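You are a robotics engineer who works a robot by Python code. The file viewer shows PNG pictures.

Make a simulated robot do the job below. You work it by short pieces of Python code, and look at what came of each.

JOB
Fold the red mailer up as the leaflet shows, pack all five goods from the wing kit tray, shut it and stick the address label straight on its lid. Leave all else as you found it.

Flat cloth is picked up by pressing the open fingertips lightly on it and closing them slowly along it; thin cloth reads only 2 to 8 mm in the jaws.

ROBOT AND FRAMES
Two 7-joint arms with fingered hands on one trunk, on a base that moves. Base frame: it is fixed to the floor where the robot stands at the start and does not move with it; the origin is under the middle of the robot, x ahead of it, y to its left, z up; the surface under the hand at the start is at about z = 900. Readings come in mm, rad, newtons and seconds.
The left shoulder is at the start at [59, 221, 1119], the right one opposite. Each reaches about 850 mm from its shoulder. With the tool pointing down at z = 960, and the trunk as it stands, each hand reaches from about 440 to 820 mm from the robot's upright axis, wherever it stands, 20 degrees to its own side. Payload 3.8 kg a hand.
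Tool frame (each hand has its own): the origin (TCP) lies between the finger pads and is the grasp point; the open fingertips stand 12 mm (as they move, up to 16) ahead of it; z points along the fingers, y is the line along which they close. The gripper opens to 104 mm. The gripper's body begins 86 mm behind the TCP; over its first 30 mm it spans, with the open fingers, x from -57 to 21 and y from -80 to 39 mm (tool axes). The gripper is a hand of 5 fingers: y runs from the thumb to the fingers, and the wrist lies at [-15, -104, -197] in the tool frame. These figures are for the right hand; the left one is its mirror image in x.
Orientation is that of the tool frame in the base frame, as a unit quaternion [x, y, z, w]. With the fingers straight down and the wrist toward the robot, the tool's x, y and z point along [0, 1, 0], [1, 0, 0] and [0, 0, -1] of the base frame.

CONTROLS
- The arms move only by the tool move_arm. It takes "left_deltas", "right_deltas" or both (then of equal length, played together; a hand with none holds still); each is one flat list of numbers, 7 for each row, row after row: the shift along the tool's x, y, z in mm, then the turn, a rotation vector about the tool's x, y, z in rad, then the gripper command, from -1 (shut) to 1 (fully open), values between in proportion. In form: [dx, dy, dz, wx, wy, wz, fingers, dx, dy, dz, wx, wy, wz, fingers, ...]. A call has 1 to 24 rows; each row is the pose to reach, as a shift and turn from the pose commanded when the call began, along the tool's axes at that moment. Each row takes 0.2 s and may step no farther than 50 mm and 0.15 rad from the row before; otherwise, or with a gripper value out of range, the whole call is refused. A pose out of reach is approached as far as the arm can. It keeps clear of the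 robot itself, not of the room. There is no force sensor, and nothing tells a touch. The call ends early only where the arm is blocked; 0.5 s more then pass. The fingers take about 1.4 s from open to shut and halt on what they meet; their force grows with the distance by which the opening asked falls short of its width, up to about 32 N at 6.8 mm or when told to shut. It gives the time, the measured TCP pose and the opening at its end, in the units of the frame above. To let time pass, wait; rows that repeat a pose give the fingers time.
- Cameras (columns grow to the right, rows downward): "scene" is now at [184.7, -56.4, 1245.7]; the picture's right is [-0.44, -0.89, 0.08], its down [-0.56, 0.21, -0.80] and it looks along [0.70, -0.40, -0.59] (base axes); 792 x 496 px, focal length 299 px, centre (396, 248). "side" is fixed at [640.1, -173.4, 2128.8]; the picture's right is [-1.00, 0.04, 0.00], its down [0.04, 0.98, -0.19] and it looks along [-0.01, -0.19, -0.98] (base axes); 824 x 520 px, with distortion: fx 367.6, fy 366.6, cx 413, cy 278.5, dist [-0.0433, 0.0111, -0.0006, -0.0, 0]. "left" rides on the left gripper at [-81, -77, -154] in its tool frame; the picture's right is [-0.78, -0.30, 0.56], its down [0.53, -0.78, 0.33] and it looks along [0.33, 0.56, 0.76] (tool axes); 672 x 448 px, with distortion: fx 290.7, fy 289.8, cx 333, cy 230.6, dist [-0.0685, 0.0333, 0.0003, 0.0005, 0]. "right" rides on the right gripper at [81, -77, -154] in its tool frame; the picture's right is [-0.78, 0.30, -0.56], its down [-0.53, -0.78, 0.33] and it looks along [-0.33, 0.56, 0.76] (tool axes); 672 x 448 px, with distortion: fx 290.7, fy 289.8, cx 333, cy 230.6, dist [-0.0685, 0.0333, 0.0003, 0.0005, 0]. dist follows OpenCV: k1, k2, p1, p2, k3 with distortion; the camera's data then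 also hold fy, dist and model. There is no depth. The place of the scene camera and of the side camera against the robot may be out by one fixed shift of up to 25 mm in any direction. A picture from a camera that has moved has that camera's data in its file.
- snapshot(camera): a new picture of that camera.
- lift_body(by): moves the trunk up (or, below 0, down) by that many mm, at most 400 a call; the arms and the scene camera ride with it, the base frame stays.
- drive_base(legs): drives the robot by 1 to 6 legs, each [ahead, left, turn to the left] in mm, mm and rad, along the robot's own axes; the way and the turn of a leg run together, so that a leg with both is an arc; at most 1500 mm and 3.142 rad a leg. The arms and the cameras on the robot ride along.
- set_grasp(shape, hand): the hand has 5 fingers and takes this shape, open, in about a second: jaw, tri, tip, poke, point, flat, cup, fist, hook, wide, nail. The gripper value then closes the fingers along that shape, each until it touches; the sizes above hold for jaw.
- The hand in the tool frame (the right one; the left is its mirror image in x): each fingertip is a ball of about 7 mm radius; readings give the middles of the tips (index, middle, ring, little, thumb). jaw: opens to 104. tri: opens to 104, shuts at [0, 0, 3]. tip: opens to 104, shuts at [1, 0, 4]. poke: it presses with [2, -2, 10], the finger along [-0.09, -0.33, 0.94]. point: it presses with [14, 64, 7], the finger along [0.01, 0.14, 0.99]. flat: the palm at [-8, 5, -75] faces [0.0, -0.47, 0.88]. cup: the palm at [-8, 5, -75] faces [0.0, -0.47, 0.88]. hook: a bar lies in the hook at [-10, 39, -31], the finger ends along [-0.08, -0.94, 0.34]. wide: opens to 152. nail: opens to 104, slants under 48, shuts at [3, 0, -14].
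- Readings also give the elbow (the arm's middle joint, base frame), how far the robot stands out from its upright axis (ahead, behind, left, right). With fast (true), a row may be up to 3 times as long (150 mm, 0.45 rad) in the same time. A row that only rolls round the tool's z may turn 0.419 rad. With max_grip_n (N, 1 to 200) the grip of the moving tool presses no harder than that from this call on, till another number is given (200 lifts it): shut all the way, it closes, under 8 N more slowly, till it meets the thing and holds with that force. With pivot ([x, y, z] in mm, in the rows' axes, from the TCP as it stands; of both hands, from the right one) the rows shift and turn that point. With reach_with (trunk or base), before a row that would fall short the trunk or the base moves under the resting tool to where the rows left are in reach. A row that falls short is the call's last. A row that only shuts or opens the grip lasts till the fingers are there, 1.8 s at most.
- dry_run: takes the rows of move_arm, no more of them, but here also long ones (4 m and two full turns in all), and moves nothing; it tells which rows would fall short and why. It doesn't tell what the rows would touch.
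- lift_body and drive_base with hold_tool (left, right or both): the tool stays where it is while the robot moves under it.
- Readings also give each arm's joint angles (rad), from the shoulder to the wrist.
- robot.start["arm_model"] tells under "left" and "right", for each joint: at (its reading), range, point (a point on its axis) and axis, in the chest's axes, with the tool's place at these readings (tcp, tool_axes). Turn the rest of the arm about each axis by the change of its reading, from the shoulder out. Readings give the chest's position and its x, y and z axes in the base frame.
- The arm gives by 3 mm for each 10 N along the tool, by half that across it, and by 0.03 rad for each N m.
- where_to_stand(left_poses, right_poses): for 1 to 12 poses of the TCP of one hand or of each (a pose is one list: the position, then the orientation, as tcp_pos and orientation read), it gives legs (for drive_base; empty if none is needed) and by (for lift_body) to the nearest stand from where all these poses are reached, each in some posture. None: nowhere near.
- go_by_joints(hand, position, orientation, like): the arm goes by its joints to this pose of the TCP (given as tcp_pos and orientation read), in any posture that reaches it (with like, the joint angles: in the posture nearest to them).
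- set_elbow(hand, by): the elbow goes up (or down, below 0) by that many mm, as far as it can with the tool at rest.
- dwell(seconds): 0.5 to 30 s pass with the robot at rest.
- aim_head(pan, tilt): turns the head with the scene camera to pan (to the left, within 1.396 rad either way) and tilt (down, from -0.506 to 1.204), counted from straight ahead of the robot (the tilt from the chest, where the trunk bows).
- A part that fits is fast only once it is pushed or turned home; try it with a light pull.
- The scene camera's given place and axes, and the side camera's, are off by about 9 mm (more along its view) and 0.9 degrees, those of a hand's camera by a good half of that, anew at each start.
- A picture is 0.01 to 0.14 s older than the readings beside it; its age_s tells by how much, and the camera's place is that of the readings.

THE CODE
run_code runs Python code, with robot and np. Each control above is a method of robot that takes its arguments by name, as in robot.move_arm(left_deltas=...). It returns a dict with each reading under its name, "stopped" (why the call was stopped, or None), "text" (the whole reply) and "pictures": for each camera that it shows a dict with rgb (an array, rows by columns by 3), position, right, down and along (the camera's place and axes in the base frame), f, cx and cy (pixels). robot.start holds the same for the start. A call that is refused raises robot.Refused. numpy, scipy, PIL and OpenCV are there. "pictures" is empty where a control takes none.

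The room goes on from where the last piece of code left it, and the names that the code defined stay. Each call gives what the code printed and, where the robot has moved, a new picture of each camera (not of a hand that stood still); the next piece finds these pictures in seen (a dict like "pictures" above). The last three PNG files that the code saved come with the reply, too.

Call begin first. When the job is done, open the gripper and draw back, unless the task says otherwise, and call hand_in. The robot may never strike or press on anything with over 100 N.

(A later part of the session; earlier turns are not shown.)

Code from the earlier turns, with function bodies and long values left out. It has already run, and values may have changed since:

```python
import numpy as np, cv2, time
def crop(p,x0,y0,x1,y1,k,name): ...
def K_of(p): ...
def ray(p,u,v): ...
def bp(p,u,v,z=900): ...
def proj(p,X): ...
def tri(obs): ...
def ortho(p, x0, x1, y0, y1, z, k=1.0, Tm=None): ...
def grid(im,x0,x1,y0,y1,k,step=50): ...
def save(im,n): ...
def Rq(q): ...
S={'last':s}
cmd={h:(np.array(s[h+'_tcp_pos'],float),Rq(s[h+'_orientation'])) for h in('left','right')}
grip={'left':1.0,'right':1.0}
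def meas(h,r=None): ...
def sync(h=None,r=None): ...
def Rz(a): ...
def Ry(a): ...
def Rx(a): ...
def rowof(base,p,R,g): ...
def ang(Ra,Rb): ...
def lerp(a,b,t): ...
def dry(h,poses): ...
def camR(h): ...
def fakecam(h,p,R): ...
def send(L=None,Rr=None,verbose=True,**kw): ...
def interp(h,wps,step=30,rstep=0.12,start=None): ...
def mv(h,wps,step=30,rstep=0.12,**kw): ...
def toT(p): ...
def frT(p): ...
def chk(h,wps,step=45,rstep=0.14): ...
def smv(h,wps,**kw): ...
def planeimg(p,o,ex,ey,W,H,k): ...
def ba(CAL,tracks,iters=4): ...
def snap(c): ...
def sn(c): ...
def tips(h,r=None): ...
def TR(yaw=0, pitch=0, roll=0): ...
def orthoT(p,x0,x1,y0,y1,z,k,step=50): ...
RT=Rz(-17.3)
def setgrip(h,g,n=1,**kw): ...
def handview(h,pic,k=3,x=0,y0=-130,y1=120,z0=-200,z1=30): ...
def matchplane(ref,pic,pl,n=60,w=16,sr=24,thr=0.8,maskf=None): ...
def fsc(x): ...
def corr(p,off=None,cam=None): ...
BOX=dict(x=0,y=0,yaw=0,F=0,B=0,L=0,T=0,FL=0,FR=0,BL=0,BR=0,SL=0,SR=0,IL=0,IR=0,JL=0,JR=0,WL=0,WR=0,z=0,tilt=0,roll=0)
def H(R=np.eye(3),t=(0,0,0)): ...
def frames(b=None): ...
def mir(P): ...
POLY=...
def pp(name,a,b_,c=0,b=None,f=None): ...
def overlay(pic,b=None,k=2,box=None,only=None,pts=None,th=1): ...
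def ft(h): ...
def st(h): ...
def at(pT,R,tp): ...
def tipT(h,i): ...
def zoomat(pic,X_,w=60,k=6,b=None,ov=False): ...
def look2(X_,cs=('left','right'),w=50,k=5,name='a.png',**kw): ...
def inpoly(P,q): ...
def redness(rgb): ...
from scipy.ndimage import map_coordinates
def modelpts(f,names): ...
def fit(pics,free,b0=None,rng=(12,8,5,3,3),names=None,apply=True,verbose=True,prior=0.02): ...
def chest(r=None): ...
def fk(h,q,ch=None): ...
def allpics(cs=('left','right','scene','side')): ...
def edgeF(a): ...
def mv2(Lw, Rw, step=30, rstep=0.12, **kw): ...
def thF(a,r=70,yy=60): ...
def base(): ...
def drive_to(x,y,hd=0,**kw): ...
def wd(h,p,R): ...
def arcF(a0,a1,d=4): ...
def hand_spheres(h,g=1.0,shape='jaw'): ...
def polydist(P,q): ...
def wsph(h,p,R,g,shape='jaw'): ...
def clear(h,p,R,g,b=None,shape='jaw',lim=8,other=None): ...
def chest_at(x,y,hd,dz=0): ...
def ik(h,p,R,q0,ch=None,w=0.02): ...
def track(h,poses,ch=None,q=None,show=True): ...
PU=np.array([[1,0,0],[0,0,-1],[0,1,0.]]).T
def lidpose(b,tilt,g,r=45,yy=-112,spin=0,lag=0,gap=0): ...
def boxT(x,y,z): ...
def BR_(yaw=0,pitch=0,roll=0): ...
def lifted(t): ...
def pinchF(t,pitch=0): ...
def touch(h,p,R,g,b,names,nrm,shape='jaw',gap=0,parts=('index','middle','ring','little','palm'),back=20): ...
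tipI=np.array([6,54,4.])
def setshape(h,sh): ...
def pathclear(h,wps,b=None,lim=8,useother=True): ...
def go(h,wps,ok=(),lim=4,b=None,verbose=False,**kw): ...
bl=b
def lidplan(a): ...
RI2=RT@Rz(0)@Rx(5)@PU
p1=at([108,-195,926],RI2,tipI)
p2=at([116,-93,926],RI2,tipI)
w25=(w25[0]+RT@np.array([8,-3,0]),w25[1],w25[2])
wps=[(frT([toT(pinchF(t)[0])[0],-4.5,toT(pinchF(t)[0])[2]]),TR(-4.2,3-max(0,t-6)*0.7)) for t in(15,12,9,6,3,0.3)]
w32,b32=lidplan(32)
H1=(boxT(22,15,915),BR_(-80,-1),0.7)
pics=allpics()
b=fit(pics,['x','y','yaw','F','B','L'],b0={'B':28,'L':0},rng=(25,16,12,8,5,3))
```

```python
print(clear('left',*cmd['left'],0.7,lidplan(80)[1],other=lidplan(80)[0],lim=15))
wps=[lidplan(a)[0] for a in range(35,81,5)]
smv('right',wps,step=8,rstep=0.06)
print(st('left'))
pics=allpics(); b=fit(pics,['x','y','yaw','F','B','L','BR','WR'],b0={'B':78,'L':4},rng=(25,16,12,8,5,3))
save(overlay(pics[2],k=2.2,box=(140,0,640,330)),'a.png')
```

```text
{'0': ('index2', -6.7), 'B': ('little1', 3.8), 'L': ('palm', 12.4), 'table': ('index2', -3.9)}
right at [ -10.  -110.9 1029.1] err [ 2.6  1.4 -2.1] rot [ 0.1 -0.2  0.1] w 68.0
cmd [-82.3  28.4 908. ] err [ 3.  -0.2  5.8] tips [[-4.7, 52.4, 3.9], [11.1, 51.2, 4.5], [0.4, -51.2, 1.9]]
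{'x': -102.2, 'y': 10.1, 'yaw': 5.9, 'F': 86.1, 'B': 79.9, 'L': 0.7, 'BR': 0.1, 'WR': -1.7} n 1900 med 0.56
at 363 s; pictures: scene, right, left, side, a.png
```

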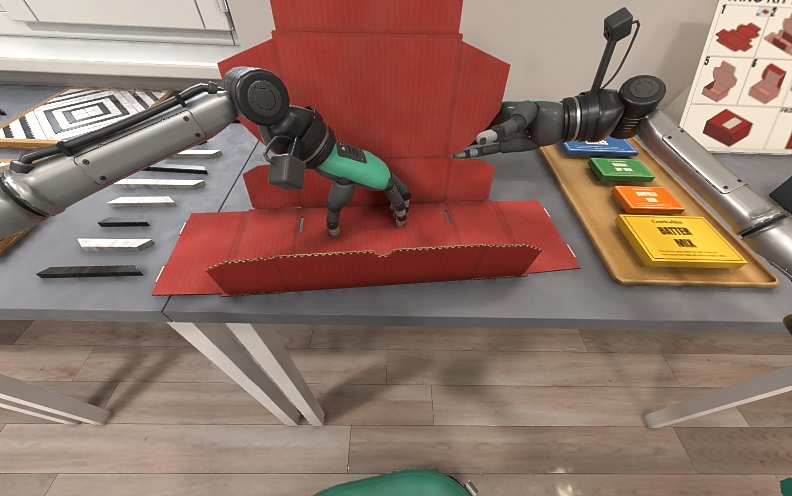

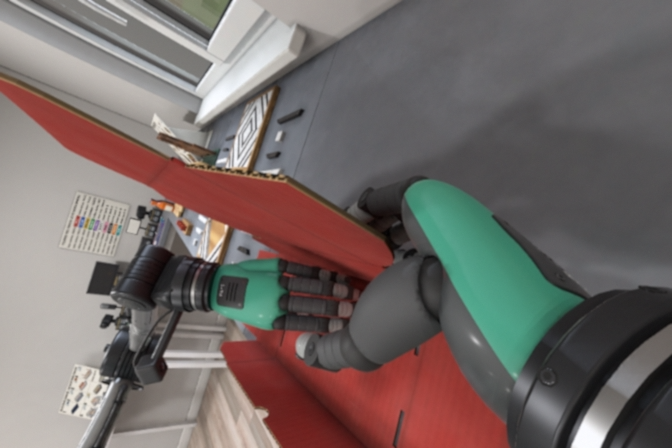

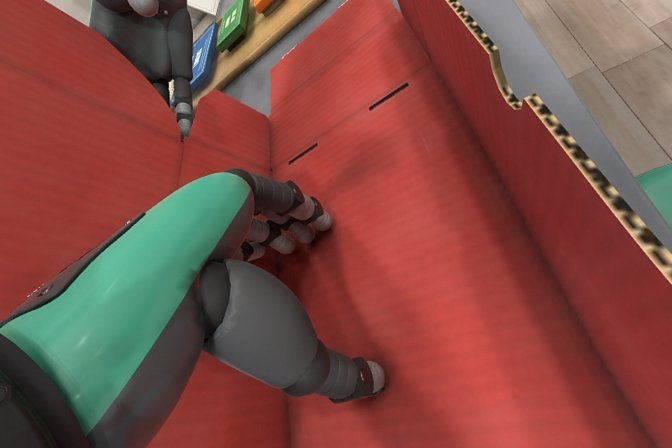

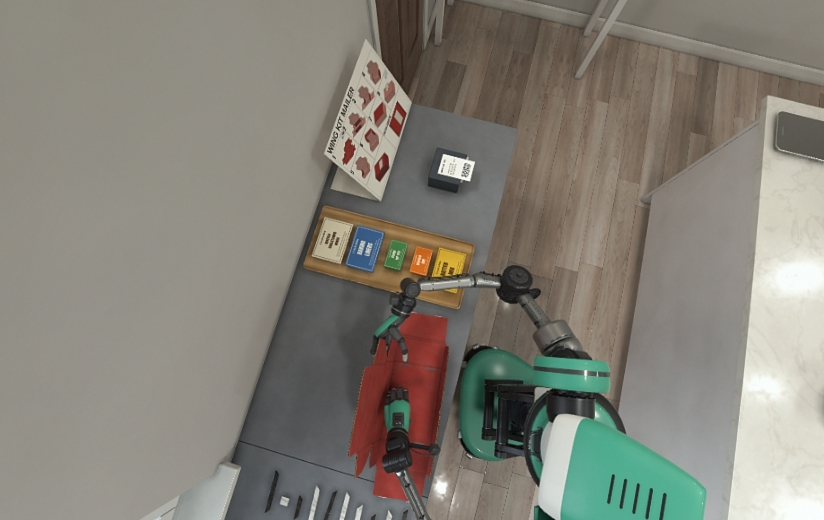

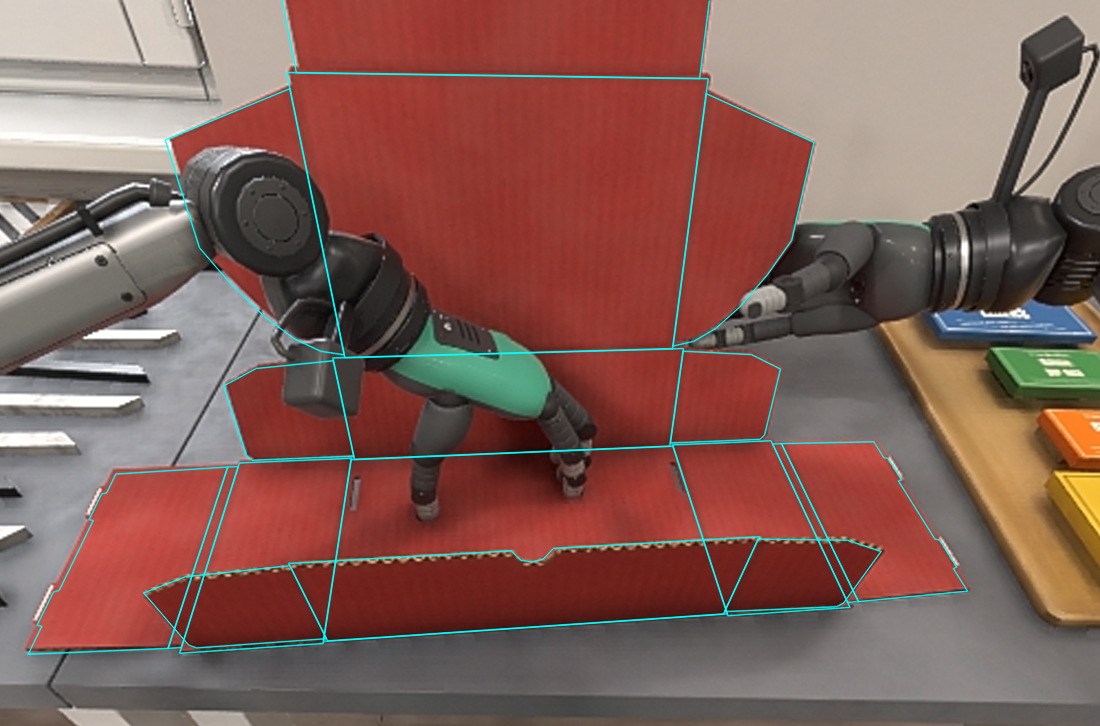

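```python
S['last']=robot.dwell(seconds=10)
mv('right',[lidplan(a)[0] for a in range(75,44,-5)],step=8,rstep=0.06,verbose=False)
b=fit(allpics(),['B','L'],b0={'B':50,'L':0},rng=(25,16,12,8,5,3))
H2=(boxT(-36,5,915),BR_(-55,-1),0.4)
mv('left',[(cmd['left'][0]+[0,0,20],None)],step=10,verbose=False)
go('left',[(H2[0]+[0,0,15],H2[1],0.4)],step=20,lim=2)
mv('left',[(H2[0]-[0,0,7],H2[1])],step=6)
b=fit(allpics(),['x','y','yaw','B','L'],rng=(12,8,5,3))
def lidplan(a):
    b={'B':a,'L':1.5}; g=np.interp(a,[15,35],[0.8,0.3])
    return (*lidpose(b,np.interp(a,[15,35],[12,20]),g,r=np.interp(a,[25,60],[46,42]),spin=np.interp(a,[30,80],[-8,13]),lag=np.interp(a,[50,110],[0,24])),g),b
print(clear('left',*H2,lidplan(112)[1],other=lidplan(112)[0],lim=15))
smv('right',[lidplan(a)[0] for a in range(50,101,5)],step=8,rstep=0.06); print(st('left'))
pics=allpics(); b=fit(pics,['x','y','yaw','F','B','L'],b0={'B':98,'L':2},rng=(25,16,12,8,5,3))
save(overlay(pics[2],k=2.2,box=(140,0,640,330)),'a.png')
```

```text
{'B': 54.7, 'L': -3.4} n 1782 med 0.5
left at [-136.9   11.7  915.1] err [1.7 0.3 7.1] rot [-0.6 -1.2 -0. ] w 72.7
{'x': -101.8, 'y': 10.2, 'yaw': 5.9, 'B': 55.1, 'L': -3.8} n 1522 med 0.51
{'0': ('index2', 0.4), 'F': ('thumb2', 7.8), 'L': ('palm', 11.5), 'T': ('wrist', 12.9), 'table': ('index2', 3.2)}
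right at [ -45.4 -115.9 1028. ] err [ 3.1 -0.2 -1.6] rot [-0.3  0.1 -0.2] w 67.9
cmd [-138.5   11.4  908. ] err [ 1.5 -0.2  7.3] tips [[-5.9, 39.6, 4.0], [10.8, 41.7, 3.1], [-0.3, -40.2, 3.4]]
{'x': -102.8, 'y': 9.5, 'yaw': 5.7, 'F': 86.7, 'B': 97.6, 'L': -1.0} n 2127 med 0.5
at 385 s; pictures: scene, right, left, side, a.png
```

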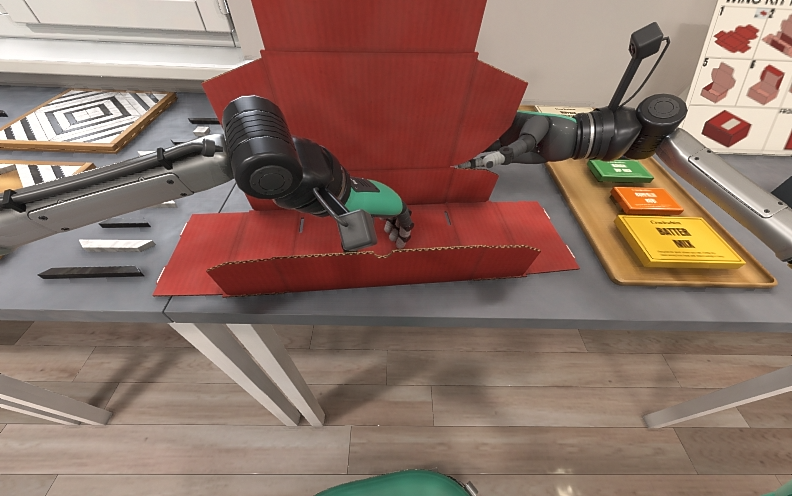

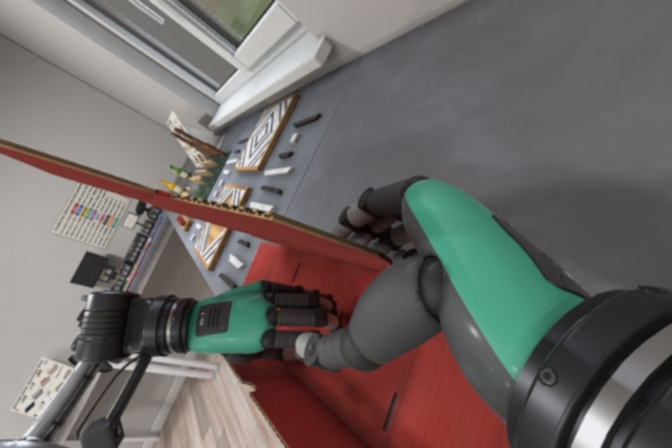

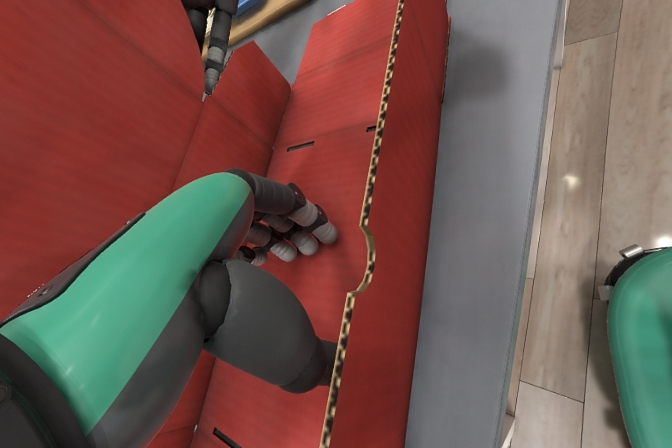

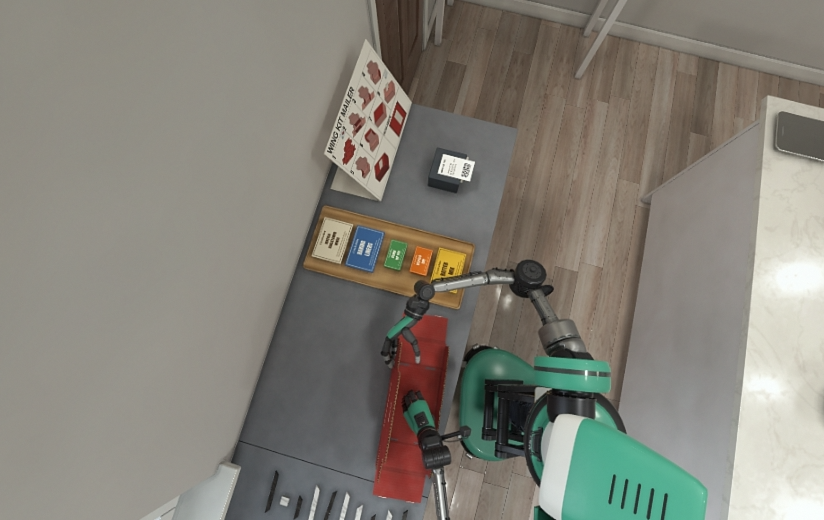

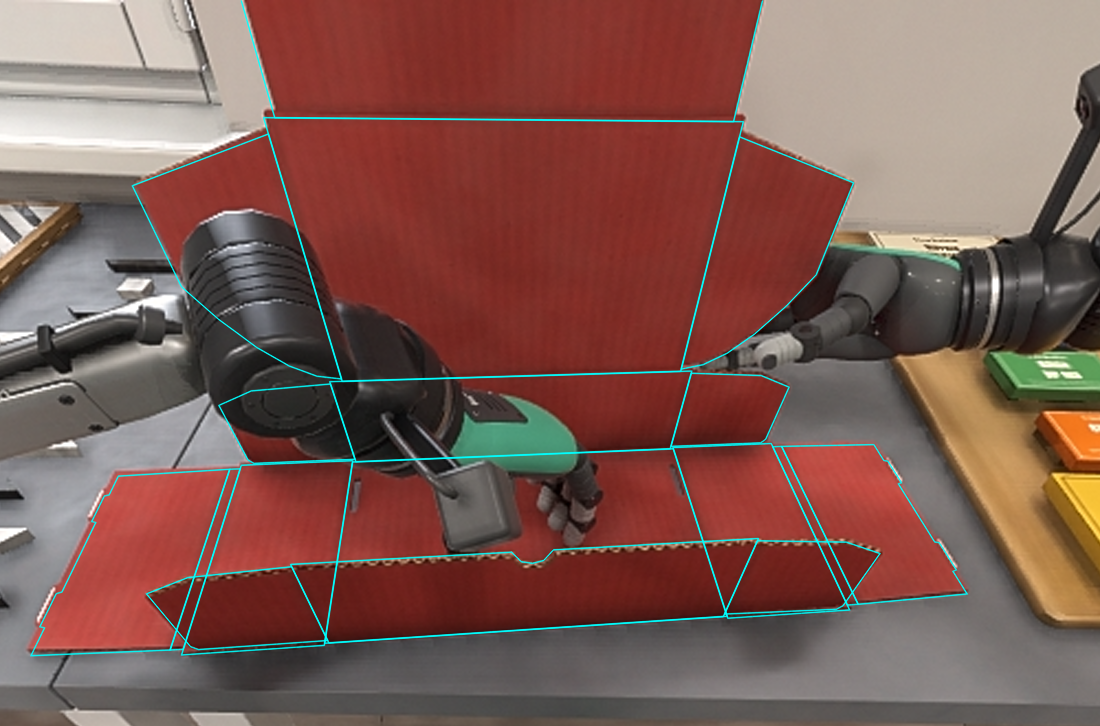

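```python
smv('right',[lidplan(a)[0] for a in (104,108,111.5)],step=8,rstep=0.06)
fit(allpics(),['x','y','yaw','B','L'],b0={'B':109},rng=(16,12,8,5,3))
S['last']=robot.dwell(seconds=30);S['last']=robot.dwell(seconds=30)
fit(allpics(),['x','y','yaw','B','L'],rng=(8,5,3))
mv('right',[lidplan(a)[0] for a in range(107,74,-4)],step=8,rstep=0.06,verbose=False)
pics=allpics(); b=fit(pics,['x','y','yaw','F','B','L','T','WL','WR','BL','BR'],b0={'B':86,'L':-1},rng=(25,16,12,8,5,3))
save(overlay(pics[2],k=2.2,box=(140,0,640,330)),'a.png')
```

```text
right at [ -69.7 -118.2 1019.5] err [ 2.5  0.6 -2.9] rot [-0.3 -0.2 -0.3] w 68.1
{'x': -102.6, 'y': 9.4, 'yaw': 5.6, 'B': 109.0, 'L': -0.0} n 1855 med 0.49
{'x': -102.6, 'y': 9.5, 'yaw': 5.5, 'B': 109.0, 'L': 0.4} n 2024 med 0.5
{'x': -102.8, 'y': 10.0, 'yaw': 5.7, 'F': 86.5, 'B': 83.7, 'L': -0.5, 'T': 2.0, 'WL': 0.9, 'WR': -0.3, 'BL': -0.5, 'BR': 2.1} n 1884 med 0.47
at 450 s; pictures: scene, right, side, a.png
```

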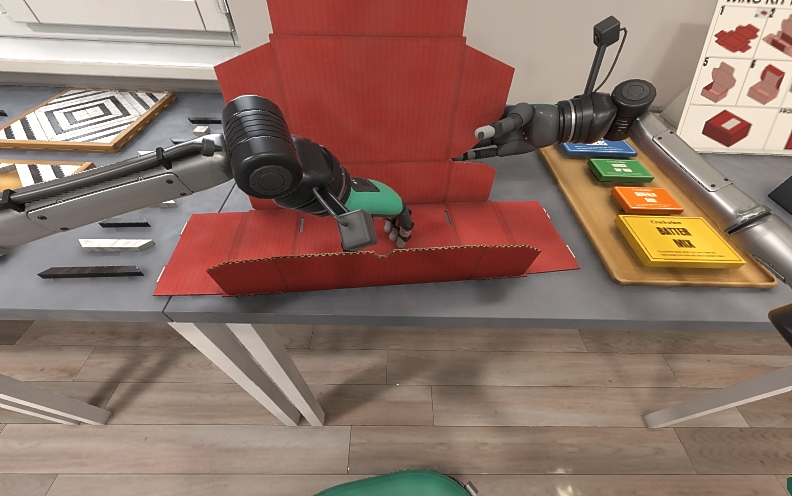

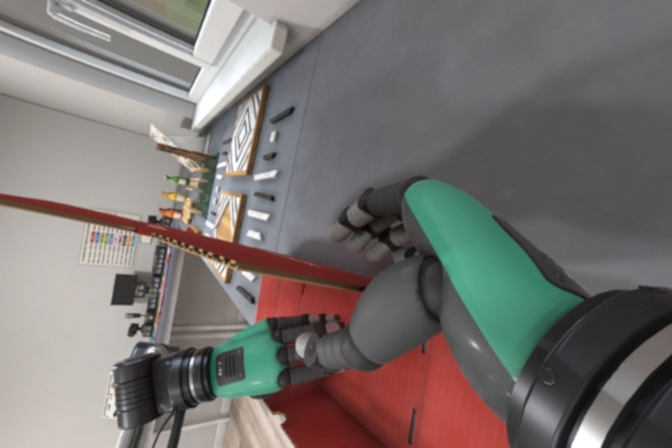

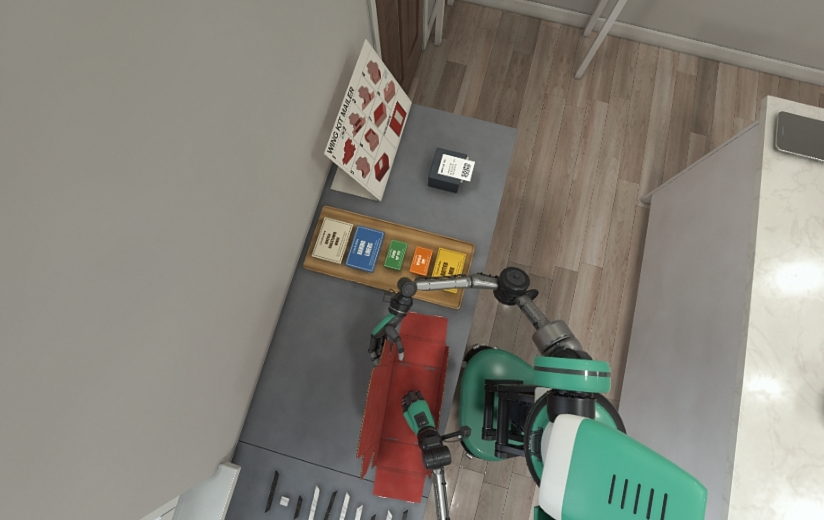

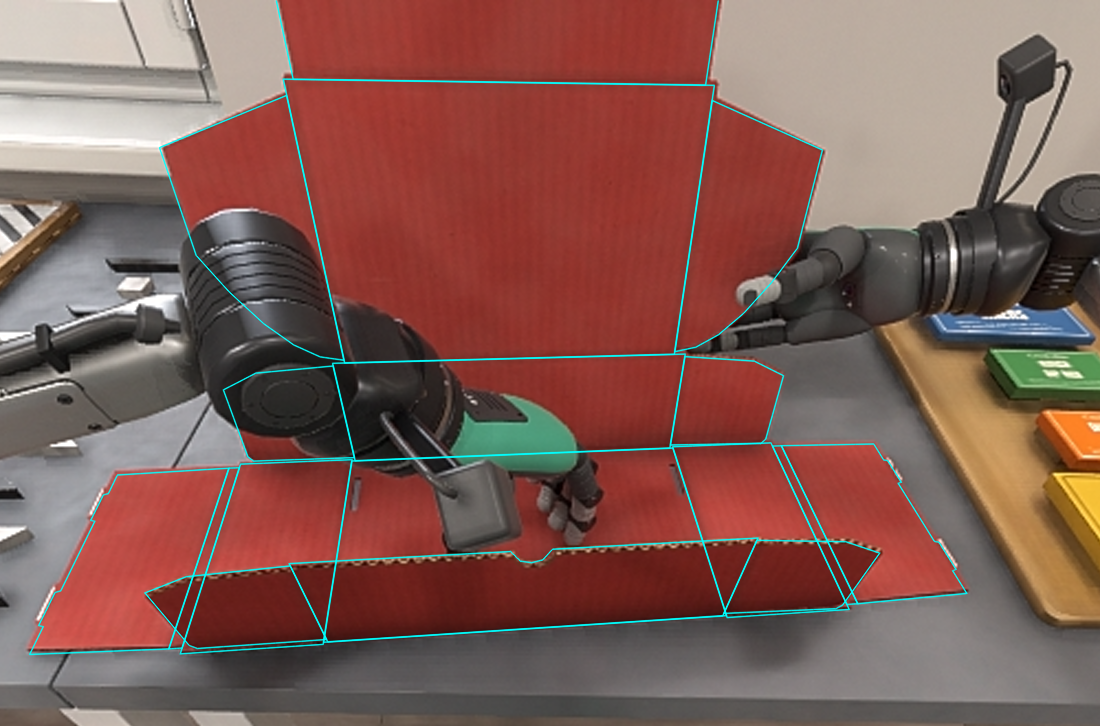

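```python
smv('right',[lidplan(a)[0] for a in list(range(80,113,4))+[115]],step=8,rstep=0.06)
fit(allpics(),['x','y','yaw','B','L'],b0={'B':112},rng=(16,12,8,5,3))
S['last']=robot.dwell(seconds=30);S['last']=robot.dwell(seconds=30)
mv('right',[lidplan(a)[0] for a in range(111,78,-4)],step=8,rstep=0.06,verbose=False)
pics=allpics(); b=fit(pics,['x','y','yaw','F','B','L','T','WL','WR','BL','BR'],b0={'B':88,'L':-1},rng=(25,16,12,8,5,3))
```

```text
right at [ -76.2 -119.4 1016.1] err [ 3.7 -0.3 -1.9] rot [-0.  -0.3 -0.1] w 68.1
{'x': -102.5, 'y': 9.6, 'yaw': 5.7, 'B': 112.4, 'L': 1.1} n 2044 med 0.5
{'x': -102.9, 'y': 9.6, 'yaw': 5.9, 'F': 86.5, 'B': 84.4, 'L': 4.2, 'T': 4.8, 'WL': 16.0, 'WR': 4.3, 'BL': 0.3, 'BR': 4.5} n 1837 med 0.5
at 518 s; pictures: scene, right, side
```

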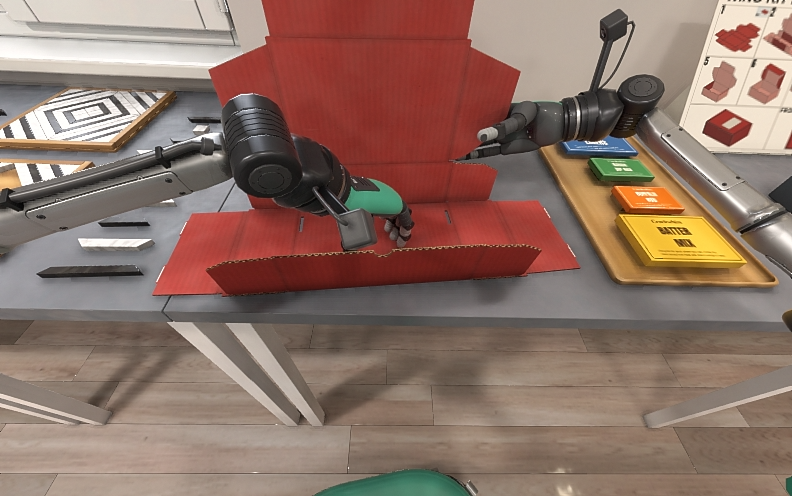

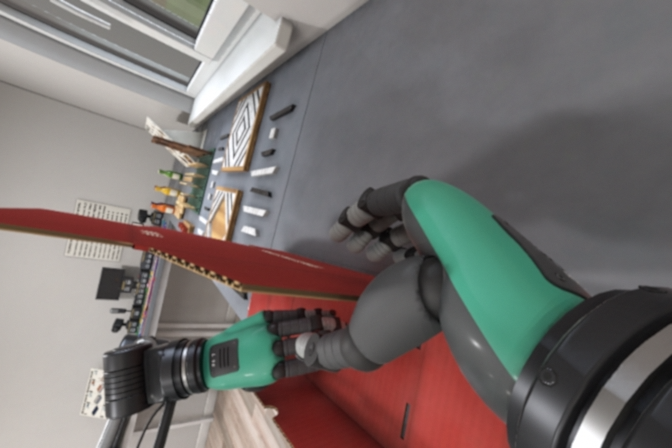

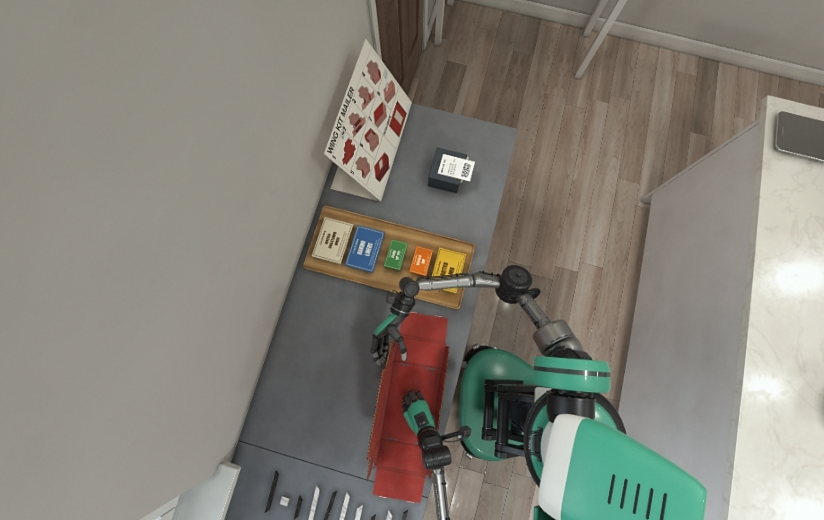

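```python
BOX.update(B=88,L=0,T=0,WL=0,WR=0,BL=0,BR=0)
p,R=cmd['right']
go('right',[(p-R[:,2]*70+[0,0,10],R),(p-R[:,2]*115+[0,0,25],R,0.5)],step=20,ok=('BR',))
pics=allpics(); b=fit(pics,['B','L'],rng=(25,16,12,8,5,3)); b=fit(pics,['x','y','yaw','F','B','L','T','WL','WR','BL','BR'],rng=(5,3,3))
save(np.hstack([overlay(pics[2],k=1.6,box=(140,0,640,330)),overlay(pics[1],k=528/448,box=(0,0,450,448))[:528]]),'a.png')
```

```text
{'B': 77.5, 'L': 15.1} n 1948 med 0.51
{'x': -102.8, 'y': 9.8, 'yaw': 5.8, 'F': 86.5, 'B': 77.3, 'L': 15.0, 'T': 0.7, 'WL': 7.0, 'WR': 8.8, 'BL': 1.7, 'BR': 6.3} n 1977 med 0.5
at 519 s; pictures: scene, right, side, a.png
```

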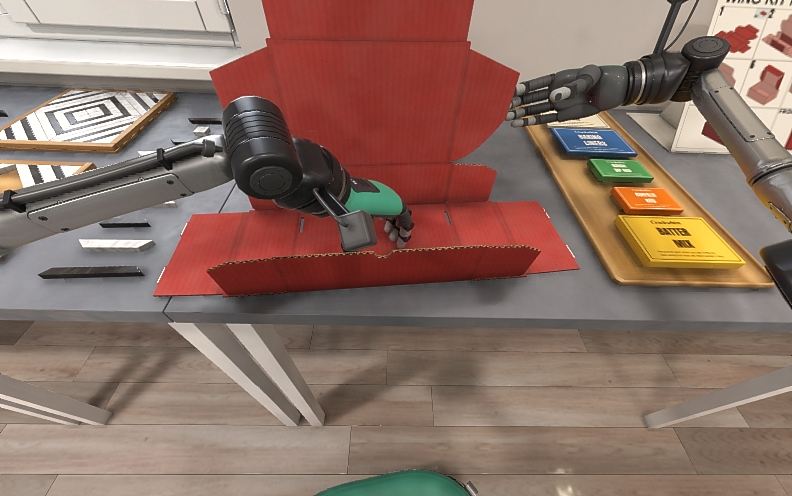

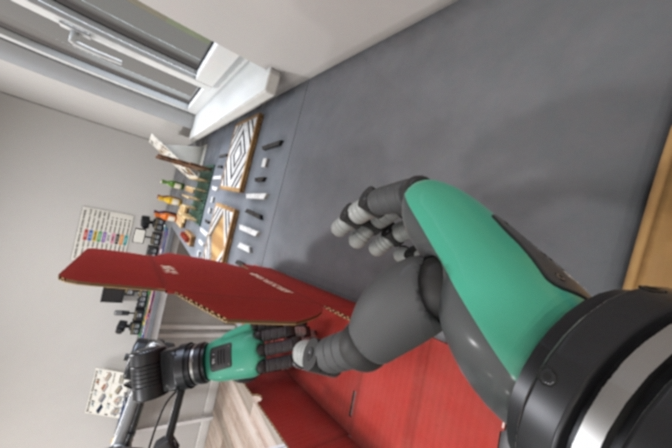

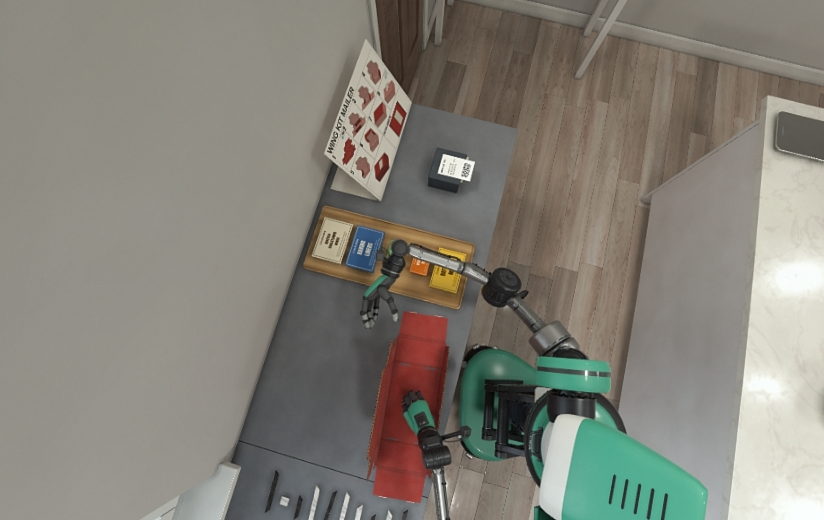

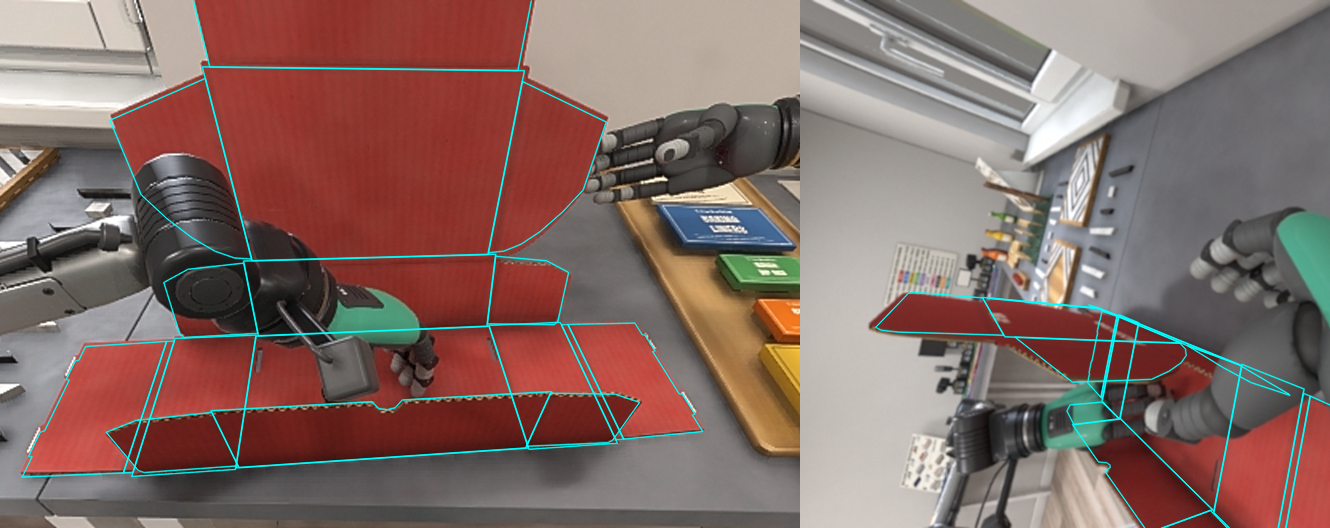

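```python
def prep(p):
    if 'gx' not in p:
        rd=cv2.GaussianBlur(redness(p['rgb']),(0,0),1.0); lg=cv2.GaussianBlur(np.log(p['rgb'][...,0].astype(np.float32)+8),(0,0),1.0)
        red=cv2.dilate(rd,np.ones((5,5)))>0.28; inner=cv2.erode(rd,np.ones((5,5)))>0.2
        w=np.where(inner,1.5,0.2)*red
        p['gx']=[(cv2.Sobel(rd,cv2.CV_32F,1,0)/4*2*red).astype(np.float32),(cv2.Sobel(lg,cv2.CV_32F,1,0)/4*w).astype(np.float32)]
        p['gy']=[(cv2.Sobel(rd,cv2.CV_32F,0,1)/4*2*red).astype(np.float32),(cv2.Sobel(lg,cv2.CV_32F,0,1)/4*w).astype(np.float32)]
    return p
def visible(p,X_,f):
    o=p['position']; d=X_-o; zc=d@p['along']; ok=(zc>30)&(np.hypot(d@p['right'],d@p['down'])<1.6*zc)
    for n in POLY:
        M=f[n]; ol=(o-M[:3,3])@M[:3,:3]; xl=(X_-M[:3,3])@M[:3,:3]; cr=(ol[2]*xl[:,2]<0)&(np.abs(xl[:,2])>2)
        if cr.any():
            t=ol[2]/(ol[2]-xl[:,2]+1e-9); ok&=~(cr&inpoly(POLY[n],ol[:2]+t[:,None]*(xl[:,:2]-ol[:2])))
    return ok
def score(pics,b,names):
    f=frames(b); X_,D=modelpts(f,names); tot=0
    for p in pics:
        prep(p); ok=visible(p,X_,f)
        if not ok.any(): continue
        u=proj(p,X_[ok]); t=proj(p,X_[ok]+D[ok])-u; t/=np.linalg.norm(t,axis=1)[:,None]+1e-9
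        g=sum(np.abs(-t[:,1]*map_coordinates(p['gx'][k],u.T[::-1],order=1)+t[:,0]*map_coordinates(p['gy'][k],u.T[::-1],order=1)) for k in(0,1))
        tot+=np.minimum(g,0.3).sum()
    return tot
KIDS={'F':['F','FL','FR'],'B':['B','BL','BR','L','T','WL','WR'],'L':['L','T','WL','WR'],'SL':['SL','JL','IL'],'SR':['SR','JR','IR'],'JL':['JL','IL'],'JR':['JR','IR']}
def scan(pics,k,lo,hi,d=1.5,b0=None,names=None,show=False):
    vals=np.arange(lo,hi+1e-6,d); names=names or KIDS.get(k,[k] if k in POLY else list(POLY))
    sc=np.array([score(pics,{**(b0 or {}),k:v},names) for v in vals]); j=np.argmax(sc)
    if show: print(k,dict(zip(vals.round(1).tolist(),sc.round(1).tolist())))
    BOX[k]=float(vals[j]); return vals[j]
BOX.update(B=88,L=0,T=0,WL=0,WR=0,BL=0,BR=0)
print(scan(pics,'B',80,96,1,show=True),scan(pics,'L',-6,10,1,show=True))
b=fit(pics,['x','y','yaw','F','B','L','T','WL','WR','BL','BR'],rng=(3,3))
save(np.hstack([overlay(pics[2],k=1.6,box=(140,0,640,330)),overlay(pics[1],k=528/448,box=(0,0,450,448))[:528]]),'a.png')
```

```text
B {80.0: 137.3, 81.0: 132.8, 82.0: 130.6, 83.0: 133.1, 84.0: 137.5, 85.0: 147.7, 86.0: 171.4, 87.0: 190.2, 88.0: 230.8, 89.0: 212.1, 90.0: 185.5, 91.0: 184.4, 92.0: 200.2, 93.0: 192.5, 94.0: 159.0, 95.0: 145.0, 96.0: 133.5}
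L {-6.0: 71.6, -5.0: 76.3, -4.0: 81.6, -3.0: 98.0, -2.0: 104.8, -1.0: 124.6, 0.0: 144.7, 1.0: 132.2, 2.0: 107.5, 3.0: 88.0, 4.0: 83.5, 5.0: 84.9, 6.0: 100.5, 7.0: 98.2, 8.0: 84.8, 9.0: 76.4, 10.0: 74.2}
88.0 0.0
{'x': -102.8, 'y': 9.8, 'yaw': 5.8, 'F': 86.5, 'B': 88.9, 'L': -2.5, 'T': 6.4, 'WL': 2.5, 'WR': 2.2, 'BL': -0.0, 'BR': 1.6} n 2028 med 0.5
at 519 s; pictures: a.png
```

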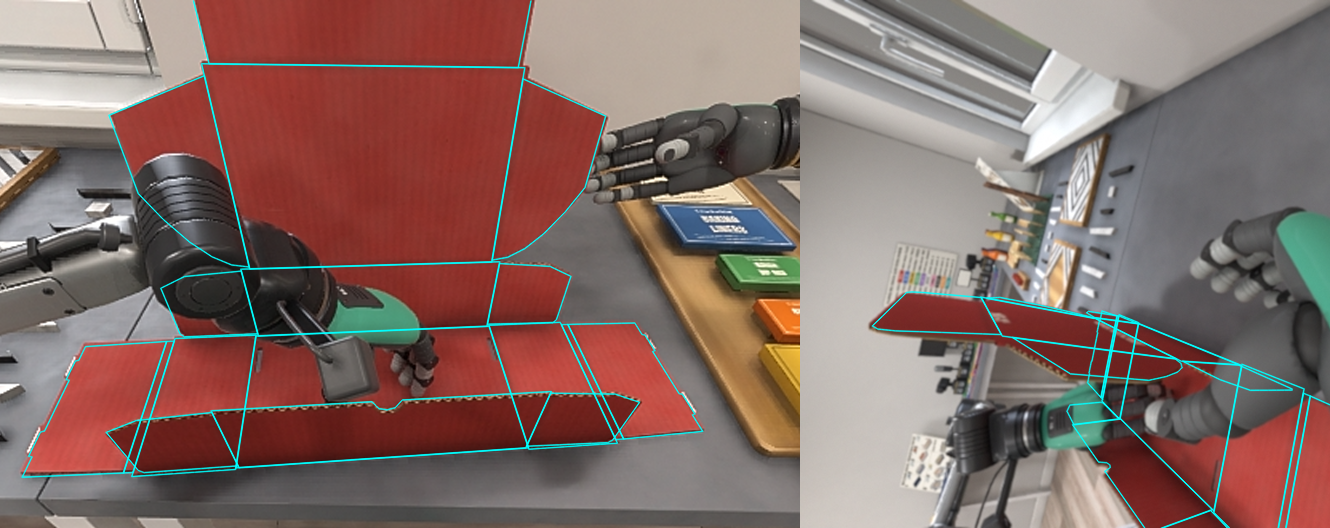

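```python
BOX.update(B=88.5,L=0,T=0,WL=0,WR=2,BL=0,BR=2)
ESG={'FR':-1,'BR':1,'FL':1,'BL':-1}
ALLP=('index','middle','ring','little','palm','thumb')
def earpose(n,e,gap=0,hgt=44,b=None):
    h='right' if n[1]=='R' else 'left'; sg=1 if h=='right' else -1
    b={**(b or {}),n:e}; f=frames(b)
    if n[0]=='F':
        yaw=np.interp(e,[0,70,120],[55,80,112]); tp=np.array([np.interp(e,[0,60,100],[-30,-22,-8])*sg,9,2]); r=np.interp(e,[0,60],[52,56])
    else:
        yaw=np.interp(e,[0,50,120],[103,92,62]); tp=np.array([6*sg,9,4]); r=np.interp(e,[0,60],[60,60])
    R=BR_(yaw*sg,48); p=pp(n,r,ESG[n]*hgt,-8.5,f=f)-R@tp
    return (touch(h,p,R,-0.9,b,[n],f[n][:3,2],parts=ALLP,gap=gap,back=40),R,-0.9),b
HF=(boxT(22,-35,915),BR_(-85,-1),0.8); HB=(boxT(-38,-35,915),BR_(-80,-1),0.8)
ch=chest_at(-600,-30,10)
for n,Hh,b0 in(('FR',HF,{}),('BR',HB,{'FR':92})):
    P_=[]
    for e in(0,20,45,70,95,116):
        w,b=earpose(n,e,b=b0); P_.append(w[:2]); print(n,e,clear('right',*w,b,other=(*Hh,'jaw')))
    print('hold',clear('left',*Hh,b,lim=12))
    track('right',P_,ch,q=[1.2,1.2,-1.0,1.8,1.5,-1.0,0.3])
```

```text
FR 0 {'FR': ('little1', 0.0)}
FR 20 {'FR': ('little1', 0.0)}
FR 45 {'FR': ('ring1', -0.0)}
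FR 70 {'FR': ('middle1', 0.0)}
FR 95 {'FR': ('index1', -0.0)}
FR 116 {'FR': ('index1', -0.0), 'hand': ('little1', 'index0', 13.7)}
hold {'0': ('index2', 0.3), 'B': ('little0', 3.0), 'L': ('wrist', -0.5), 'T': ('wrist', 9.1), 'table': ('index2', 3.1)}
[-0.69  0.68  0.6   2.42  2.17 -0.74 -1.27] 0.0 elbow [-620. -456.  969.] wrist [-305. -363.  993.]
[-0.56  0.84  0.54  2.27  2.31 -0.82 -1.33] 0.0 elbow [-570. -479.  975.] wrist [-257. -377.  995.]
[-0.29  0.97  0.35  2.08  2.4  -0.96 -1.37] 0.0 elbow [-509. -487.  976.] wrist [-198. -381.  996.]
[ 0.06  1.01  0.05  1.89  2.44 -1.09 -1.39] 0.0 elbow [-452. -480.  975.] wrist [-142. -369.  997.]
[ 0.55  0.94 -0.34  1.6   2.45 -1.39 -1.43] 0.0 elbow [-377. -448.  974.] wrist [ -65. -343.  998.]
[ 0.8   0.8  -0.53  1.39  2.43 -1.63 -1.45] 0.0 elbow [-328. -409.  975.] wrist [ -16. -305.  998.]
BR 0 {'BR': ('index1', 0.1)}
BR 20 {'BR': ('index1', 0.0)}
BR 45 {'BR': ('index1', -0.0)}
BR 70 {'BR': ('index1', 0.0)}
BR 95 {'BR': ('index1', -0.0), 'hand': ('index1', 'ring0', 27.5)}
BR 116 {'BR': ('index1', 0.0), 'hand': ('index1', 'ring0', 12.9)}
hold {'0': ('index2', 0.3), 'BR': ('little1', -0.1), 'table': ('index2', 3.1)}
[ 1.43  0.46 -0.8   0.19  2.29 -1.98 -1.79] 11.2 elbow [-228. -300. 1068.] wrist [  86. -370. 1000.]
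[ 1.2   0.66 -0.72  0.67  2.4  -1.8  -1.63] 0.0 elbow [-263. -359. 1026.] wrist [  65. -378.  996.]
[ 0.97  0.84 -0.65  1.08  2.49 -1.55 -1.55] 0.0 elbow [-308. -411. 1004.] wrist [  19. -378.  997.]
[ 0.74  1.01 -0.57  1.44  2.57 -1.22 -1.51] 0.0 elbow [-356. -454. 1003.] wrist [ -38. -368.  997.]
[ 0.54  1.14 -0.49  1.72  2.63 -0.86 -1.52] 0.0 elbow [-391. -480. 1014.] wrist [ -92. -343.  997.]
[ 0.43  1.19 -0.47  1.9   2.64 -0.57 -1.51] 0.0 elbow [-406. -490. 1021.] wrist [-128. -314.  997.]
at 519 s; pictures: none, as the robot has not moved
```

```python
def earpose(n,e,gap=0,hgt=44,b=None):
    h='right' if n[1]=='R' else 'left'; sg=1 if h=='right' else -1
    b={**(b or {}),n:e}; f=frames(b)
    if n[0]=='F':
        yaw=np.interp(e,[0,70,120],[64,82,112]); tp=np.array([np.interp(e,[0,60,100],[-34,-22,-8])*sg,9,2]); r=np.interp(e,[0,60],[48,56])
    else:
        yaw=np.interp(e,[0,50,120],[96,90,62]); tp=np.array([6*sg,9,4]); r=np.interp(e,[0,60],[56,60])
    R=BR_(yaw*sg,44); p=pp(n,r,ESG[n]*hgt,-8.5,f=f)-R@tp
    return (touch(h,p,R,-0.9,b,[n],f[n][:3,2],parts=ALLP,gap=gap,back=45),R,-0.9),b
def hold(h,x,y,yaw,g=0.8,press=7,via=None,lim=2):
    Hh=(boxT(x,y,915),BR_(yaw,-1),g)
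    up=(cmd[h][0]*[1,1,0]+[0,0,max(cmd[h][0][2],932)],cmd[h][1],grip[h])
    if cmd[h][0][2]<930: mv(h,[up],step=10,verbose=False)
    go(h,(via or [])+[(Hh[0]+[0,0,17],Hh[1],g)],step=25,lim=lim)
    mv(h,[(Hh[0]-[0,0,press],Hh[1])],step=7)
def elbow_report(h):
    pts=toT(fk(h,S['last'][h+'_joint angles'])[2]); print(h,'elbow',pts[3].round(0),'wrist',pts[5].round(0),S['last'][h+'_joint angles'])
hold('left',8,-35,-78,via=[(boxT(-15,0,935),BR_(-65,-1),0.4)])
w0=earpose('FR',0,gap=12)[0]
go('right',[(frT([-60,-270,1075]),BR_(80,44),-0.9),(w0[0]+RT@np.array([0,-15,85]),w0[1]),w0],step=30,verbose=True); elbow_report('right')
smv('right',[earpose('FR',e)[0] for e in range(0,71,7)],step=8,rstep=0.06); elbow_report('right')
pics=allpics(); scan(pics,'FR',40,90,2); fit(pics,['x','y','yaw','F','FR'],rng=(8,5,3))
save(overlay(pics[2],k=2.2,box=(140,60,640,330)),'a.png')
```

```text
left at [-87.5 -25.2 913.5] err [ 3.8 -0.9  5.5] rot [-1.3 -1.1  0. ] w 92.2
right at [-227.  -165.   938.1] err [ 1.8  2.2 -0.8] rot [-0.1 -0.1  0.2] w 5.2
right elbow [-601. -389.  913.] wrist [-286. -370. 1009.] [-0.497, 0.445, 0.663, 2.417, 1.995, -1.194, -1.108]
right at [-139.8 -156.   941.5] err [ 1.9 -1.6 -1.9] rot [ 0.  -0.3 -0.1] w 5.3
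right elbow [-444. -426.  920.] wrist [-134. -368. 1013.] [0.061, 0.759, 0.264, 1.943, 2.138, -1.351, -1.18]
{'x': -102.8, 'y': 10.0, 'yaw': 5.6, 'F': 91.1, 'FR': 69.4} n 1998 med 0.5
at 535 s; pictures: scene, right, left, side, a.png
```

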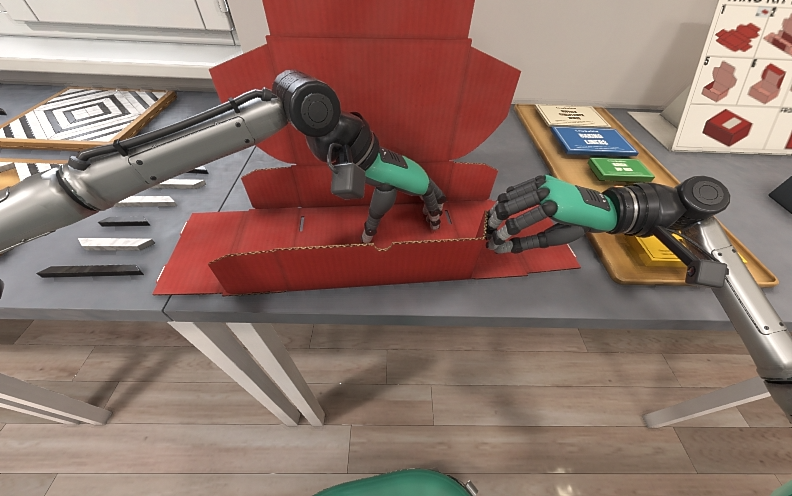

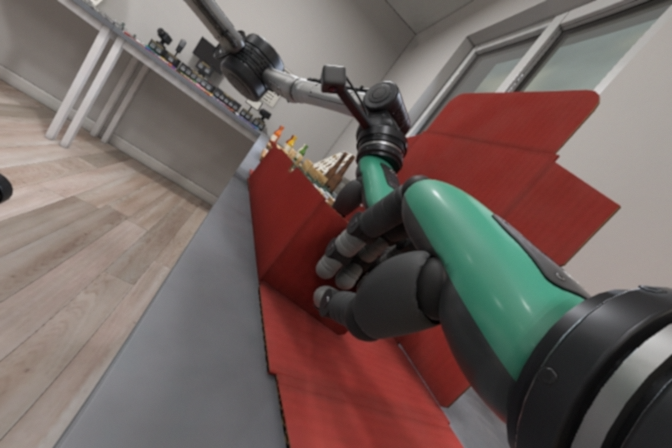

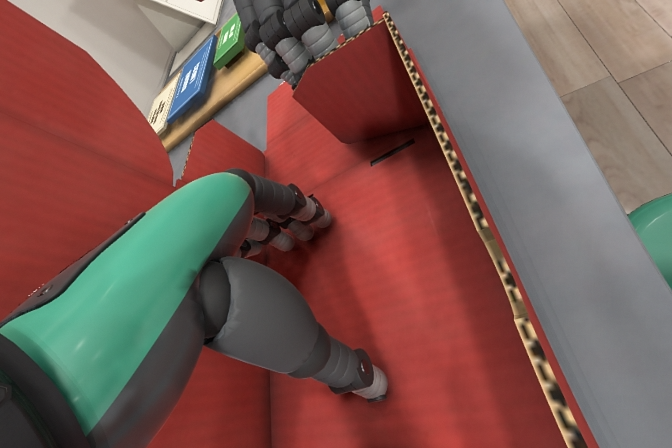

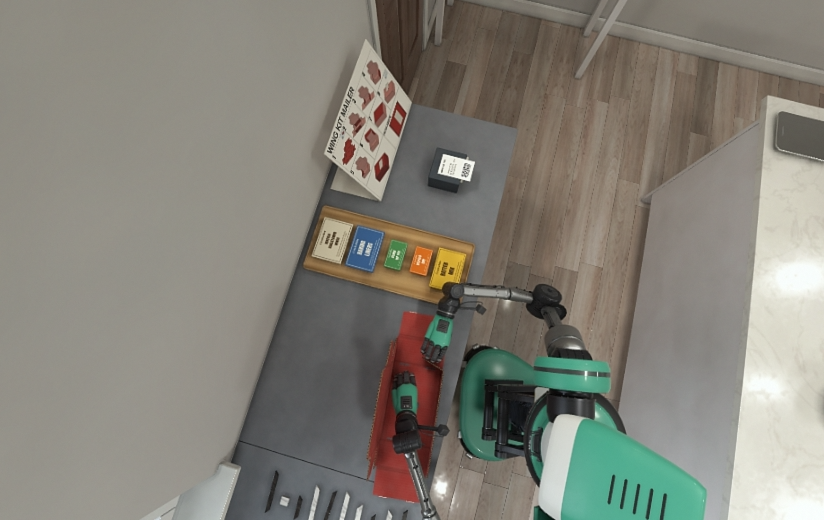

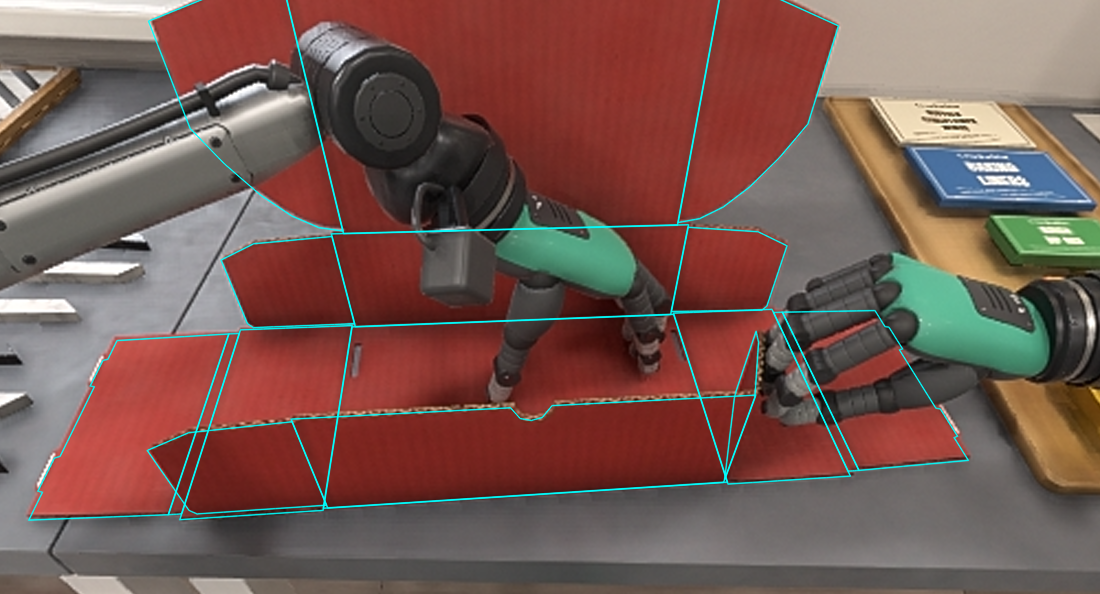

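```python
r=robot.set_elbow(hand='right',by=110); S['last']=r; print(r['stopped']); elbow_report('right'); print(st('right'))
BOX['F']=88
w,b=earpose('FR',118); print(clear('right',*w,b,other=(*meas('left'),0.8,'jaw')),clear('left',*meas('left'),0.8,b,lim=20))
smv('right',[earpose('FR',e)[0] for e in list(range(76,118,6))+[118]],step=8,rstep=0.06); elbow_report('right')
pics=allpics(); scan(pics,'FR',95,130,2); fit(pics,['x','y','yaw','F','FR'],rng=(8,5,3))
S['last']=robot.dwell(seconds=30)
BOX['F']=88
mv('right',[earpose('FR',e)[0] for e in range(112,69,-7)],step=8,rstep=0.06,verbose=False)
pics=allpics(); scan(pics,'FR',70,110,2); fit(pics,['x','y','yaw','F','FR'],rng=(8,5,3))
save(overlay(pics[0],k=1.5,box=(150,0,672,300)),'a.png')
```

```text
None
right elbow [-437. -494. 1028.] wrist [-133. -367. 1013.] [-0.096, 1.218, 0.12, 1.941, 2.599, -1.052, -1.503]
cmd [-141.7 -154.4  943.4] err [ 2.2 -0.6 -1.4] tips [[5.7, 10.1, 4.8], [-12.0, 8.5, 3.8], [-0.1, -9.6, 2.9]]
{'FR': ('index1', 0.0), 'hand': ('little1', 'index0', 10.8)} {'0': ('thumb3', -0.3), 'B': ('little1', 9.0), 'FR': ('index0', 17.0), 'L': ('palm', 11.5), 'table': ('thumb3', 2.5)}
right at [-118.6 -116.2  941.6] err [ 2.4 -1.9 -0.9] rot [-0.2 -0.1 -0.1] w 4.5
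right elbow [-319. -407.  974.] wrist [ -11. -298. 1012.] [0.744, 0.848, -0.464, 1.489, 2.379, -1.642, -1.414]
{'x': -102.2, 'y': 9.4, 'yaw': 5.8, 'F': 85.5, 'FR': 113.1} n 1858 med 0.51
{'x': -101.9, 'y': 9.4, 'yaw': 5.8, 'F': 81.0, 'FR': 88.0} n 2045 med 0.52
at 573 s; pictures: scene, right, left, side, a.png
```

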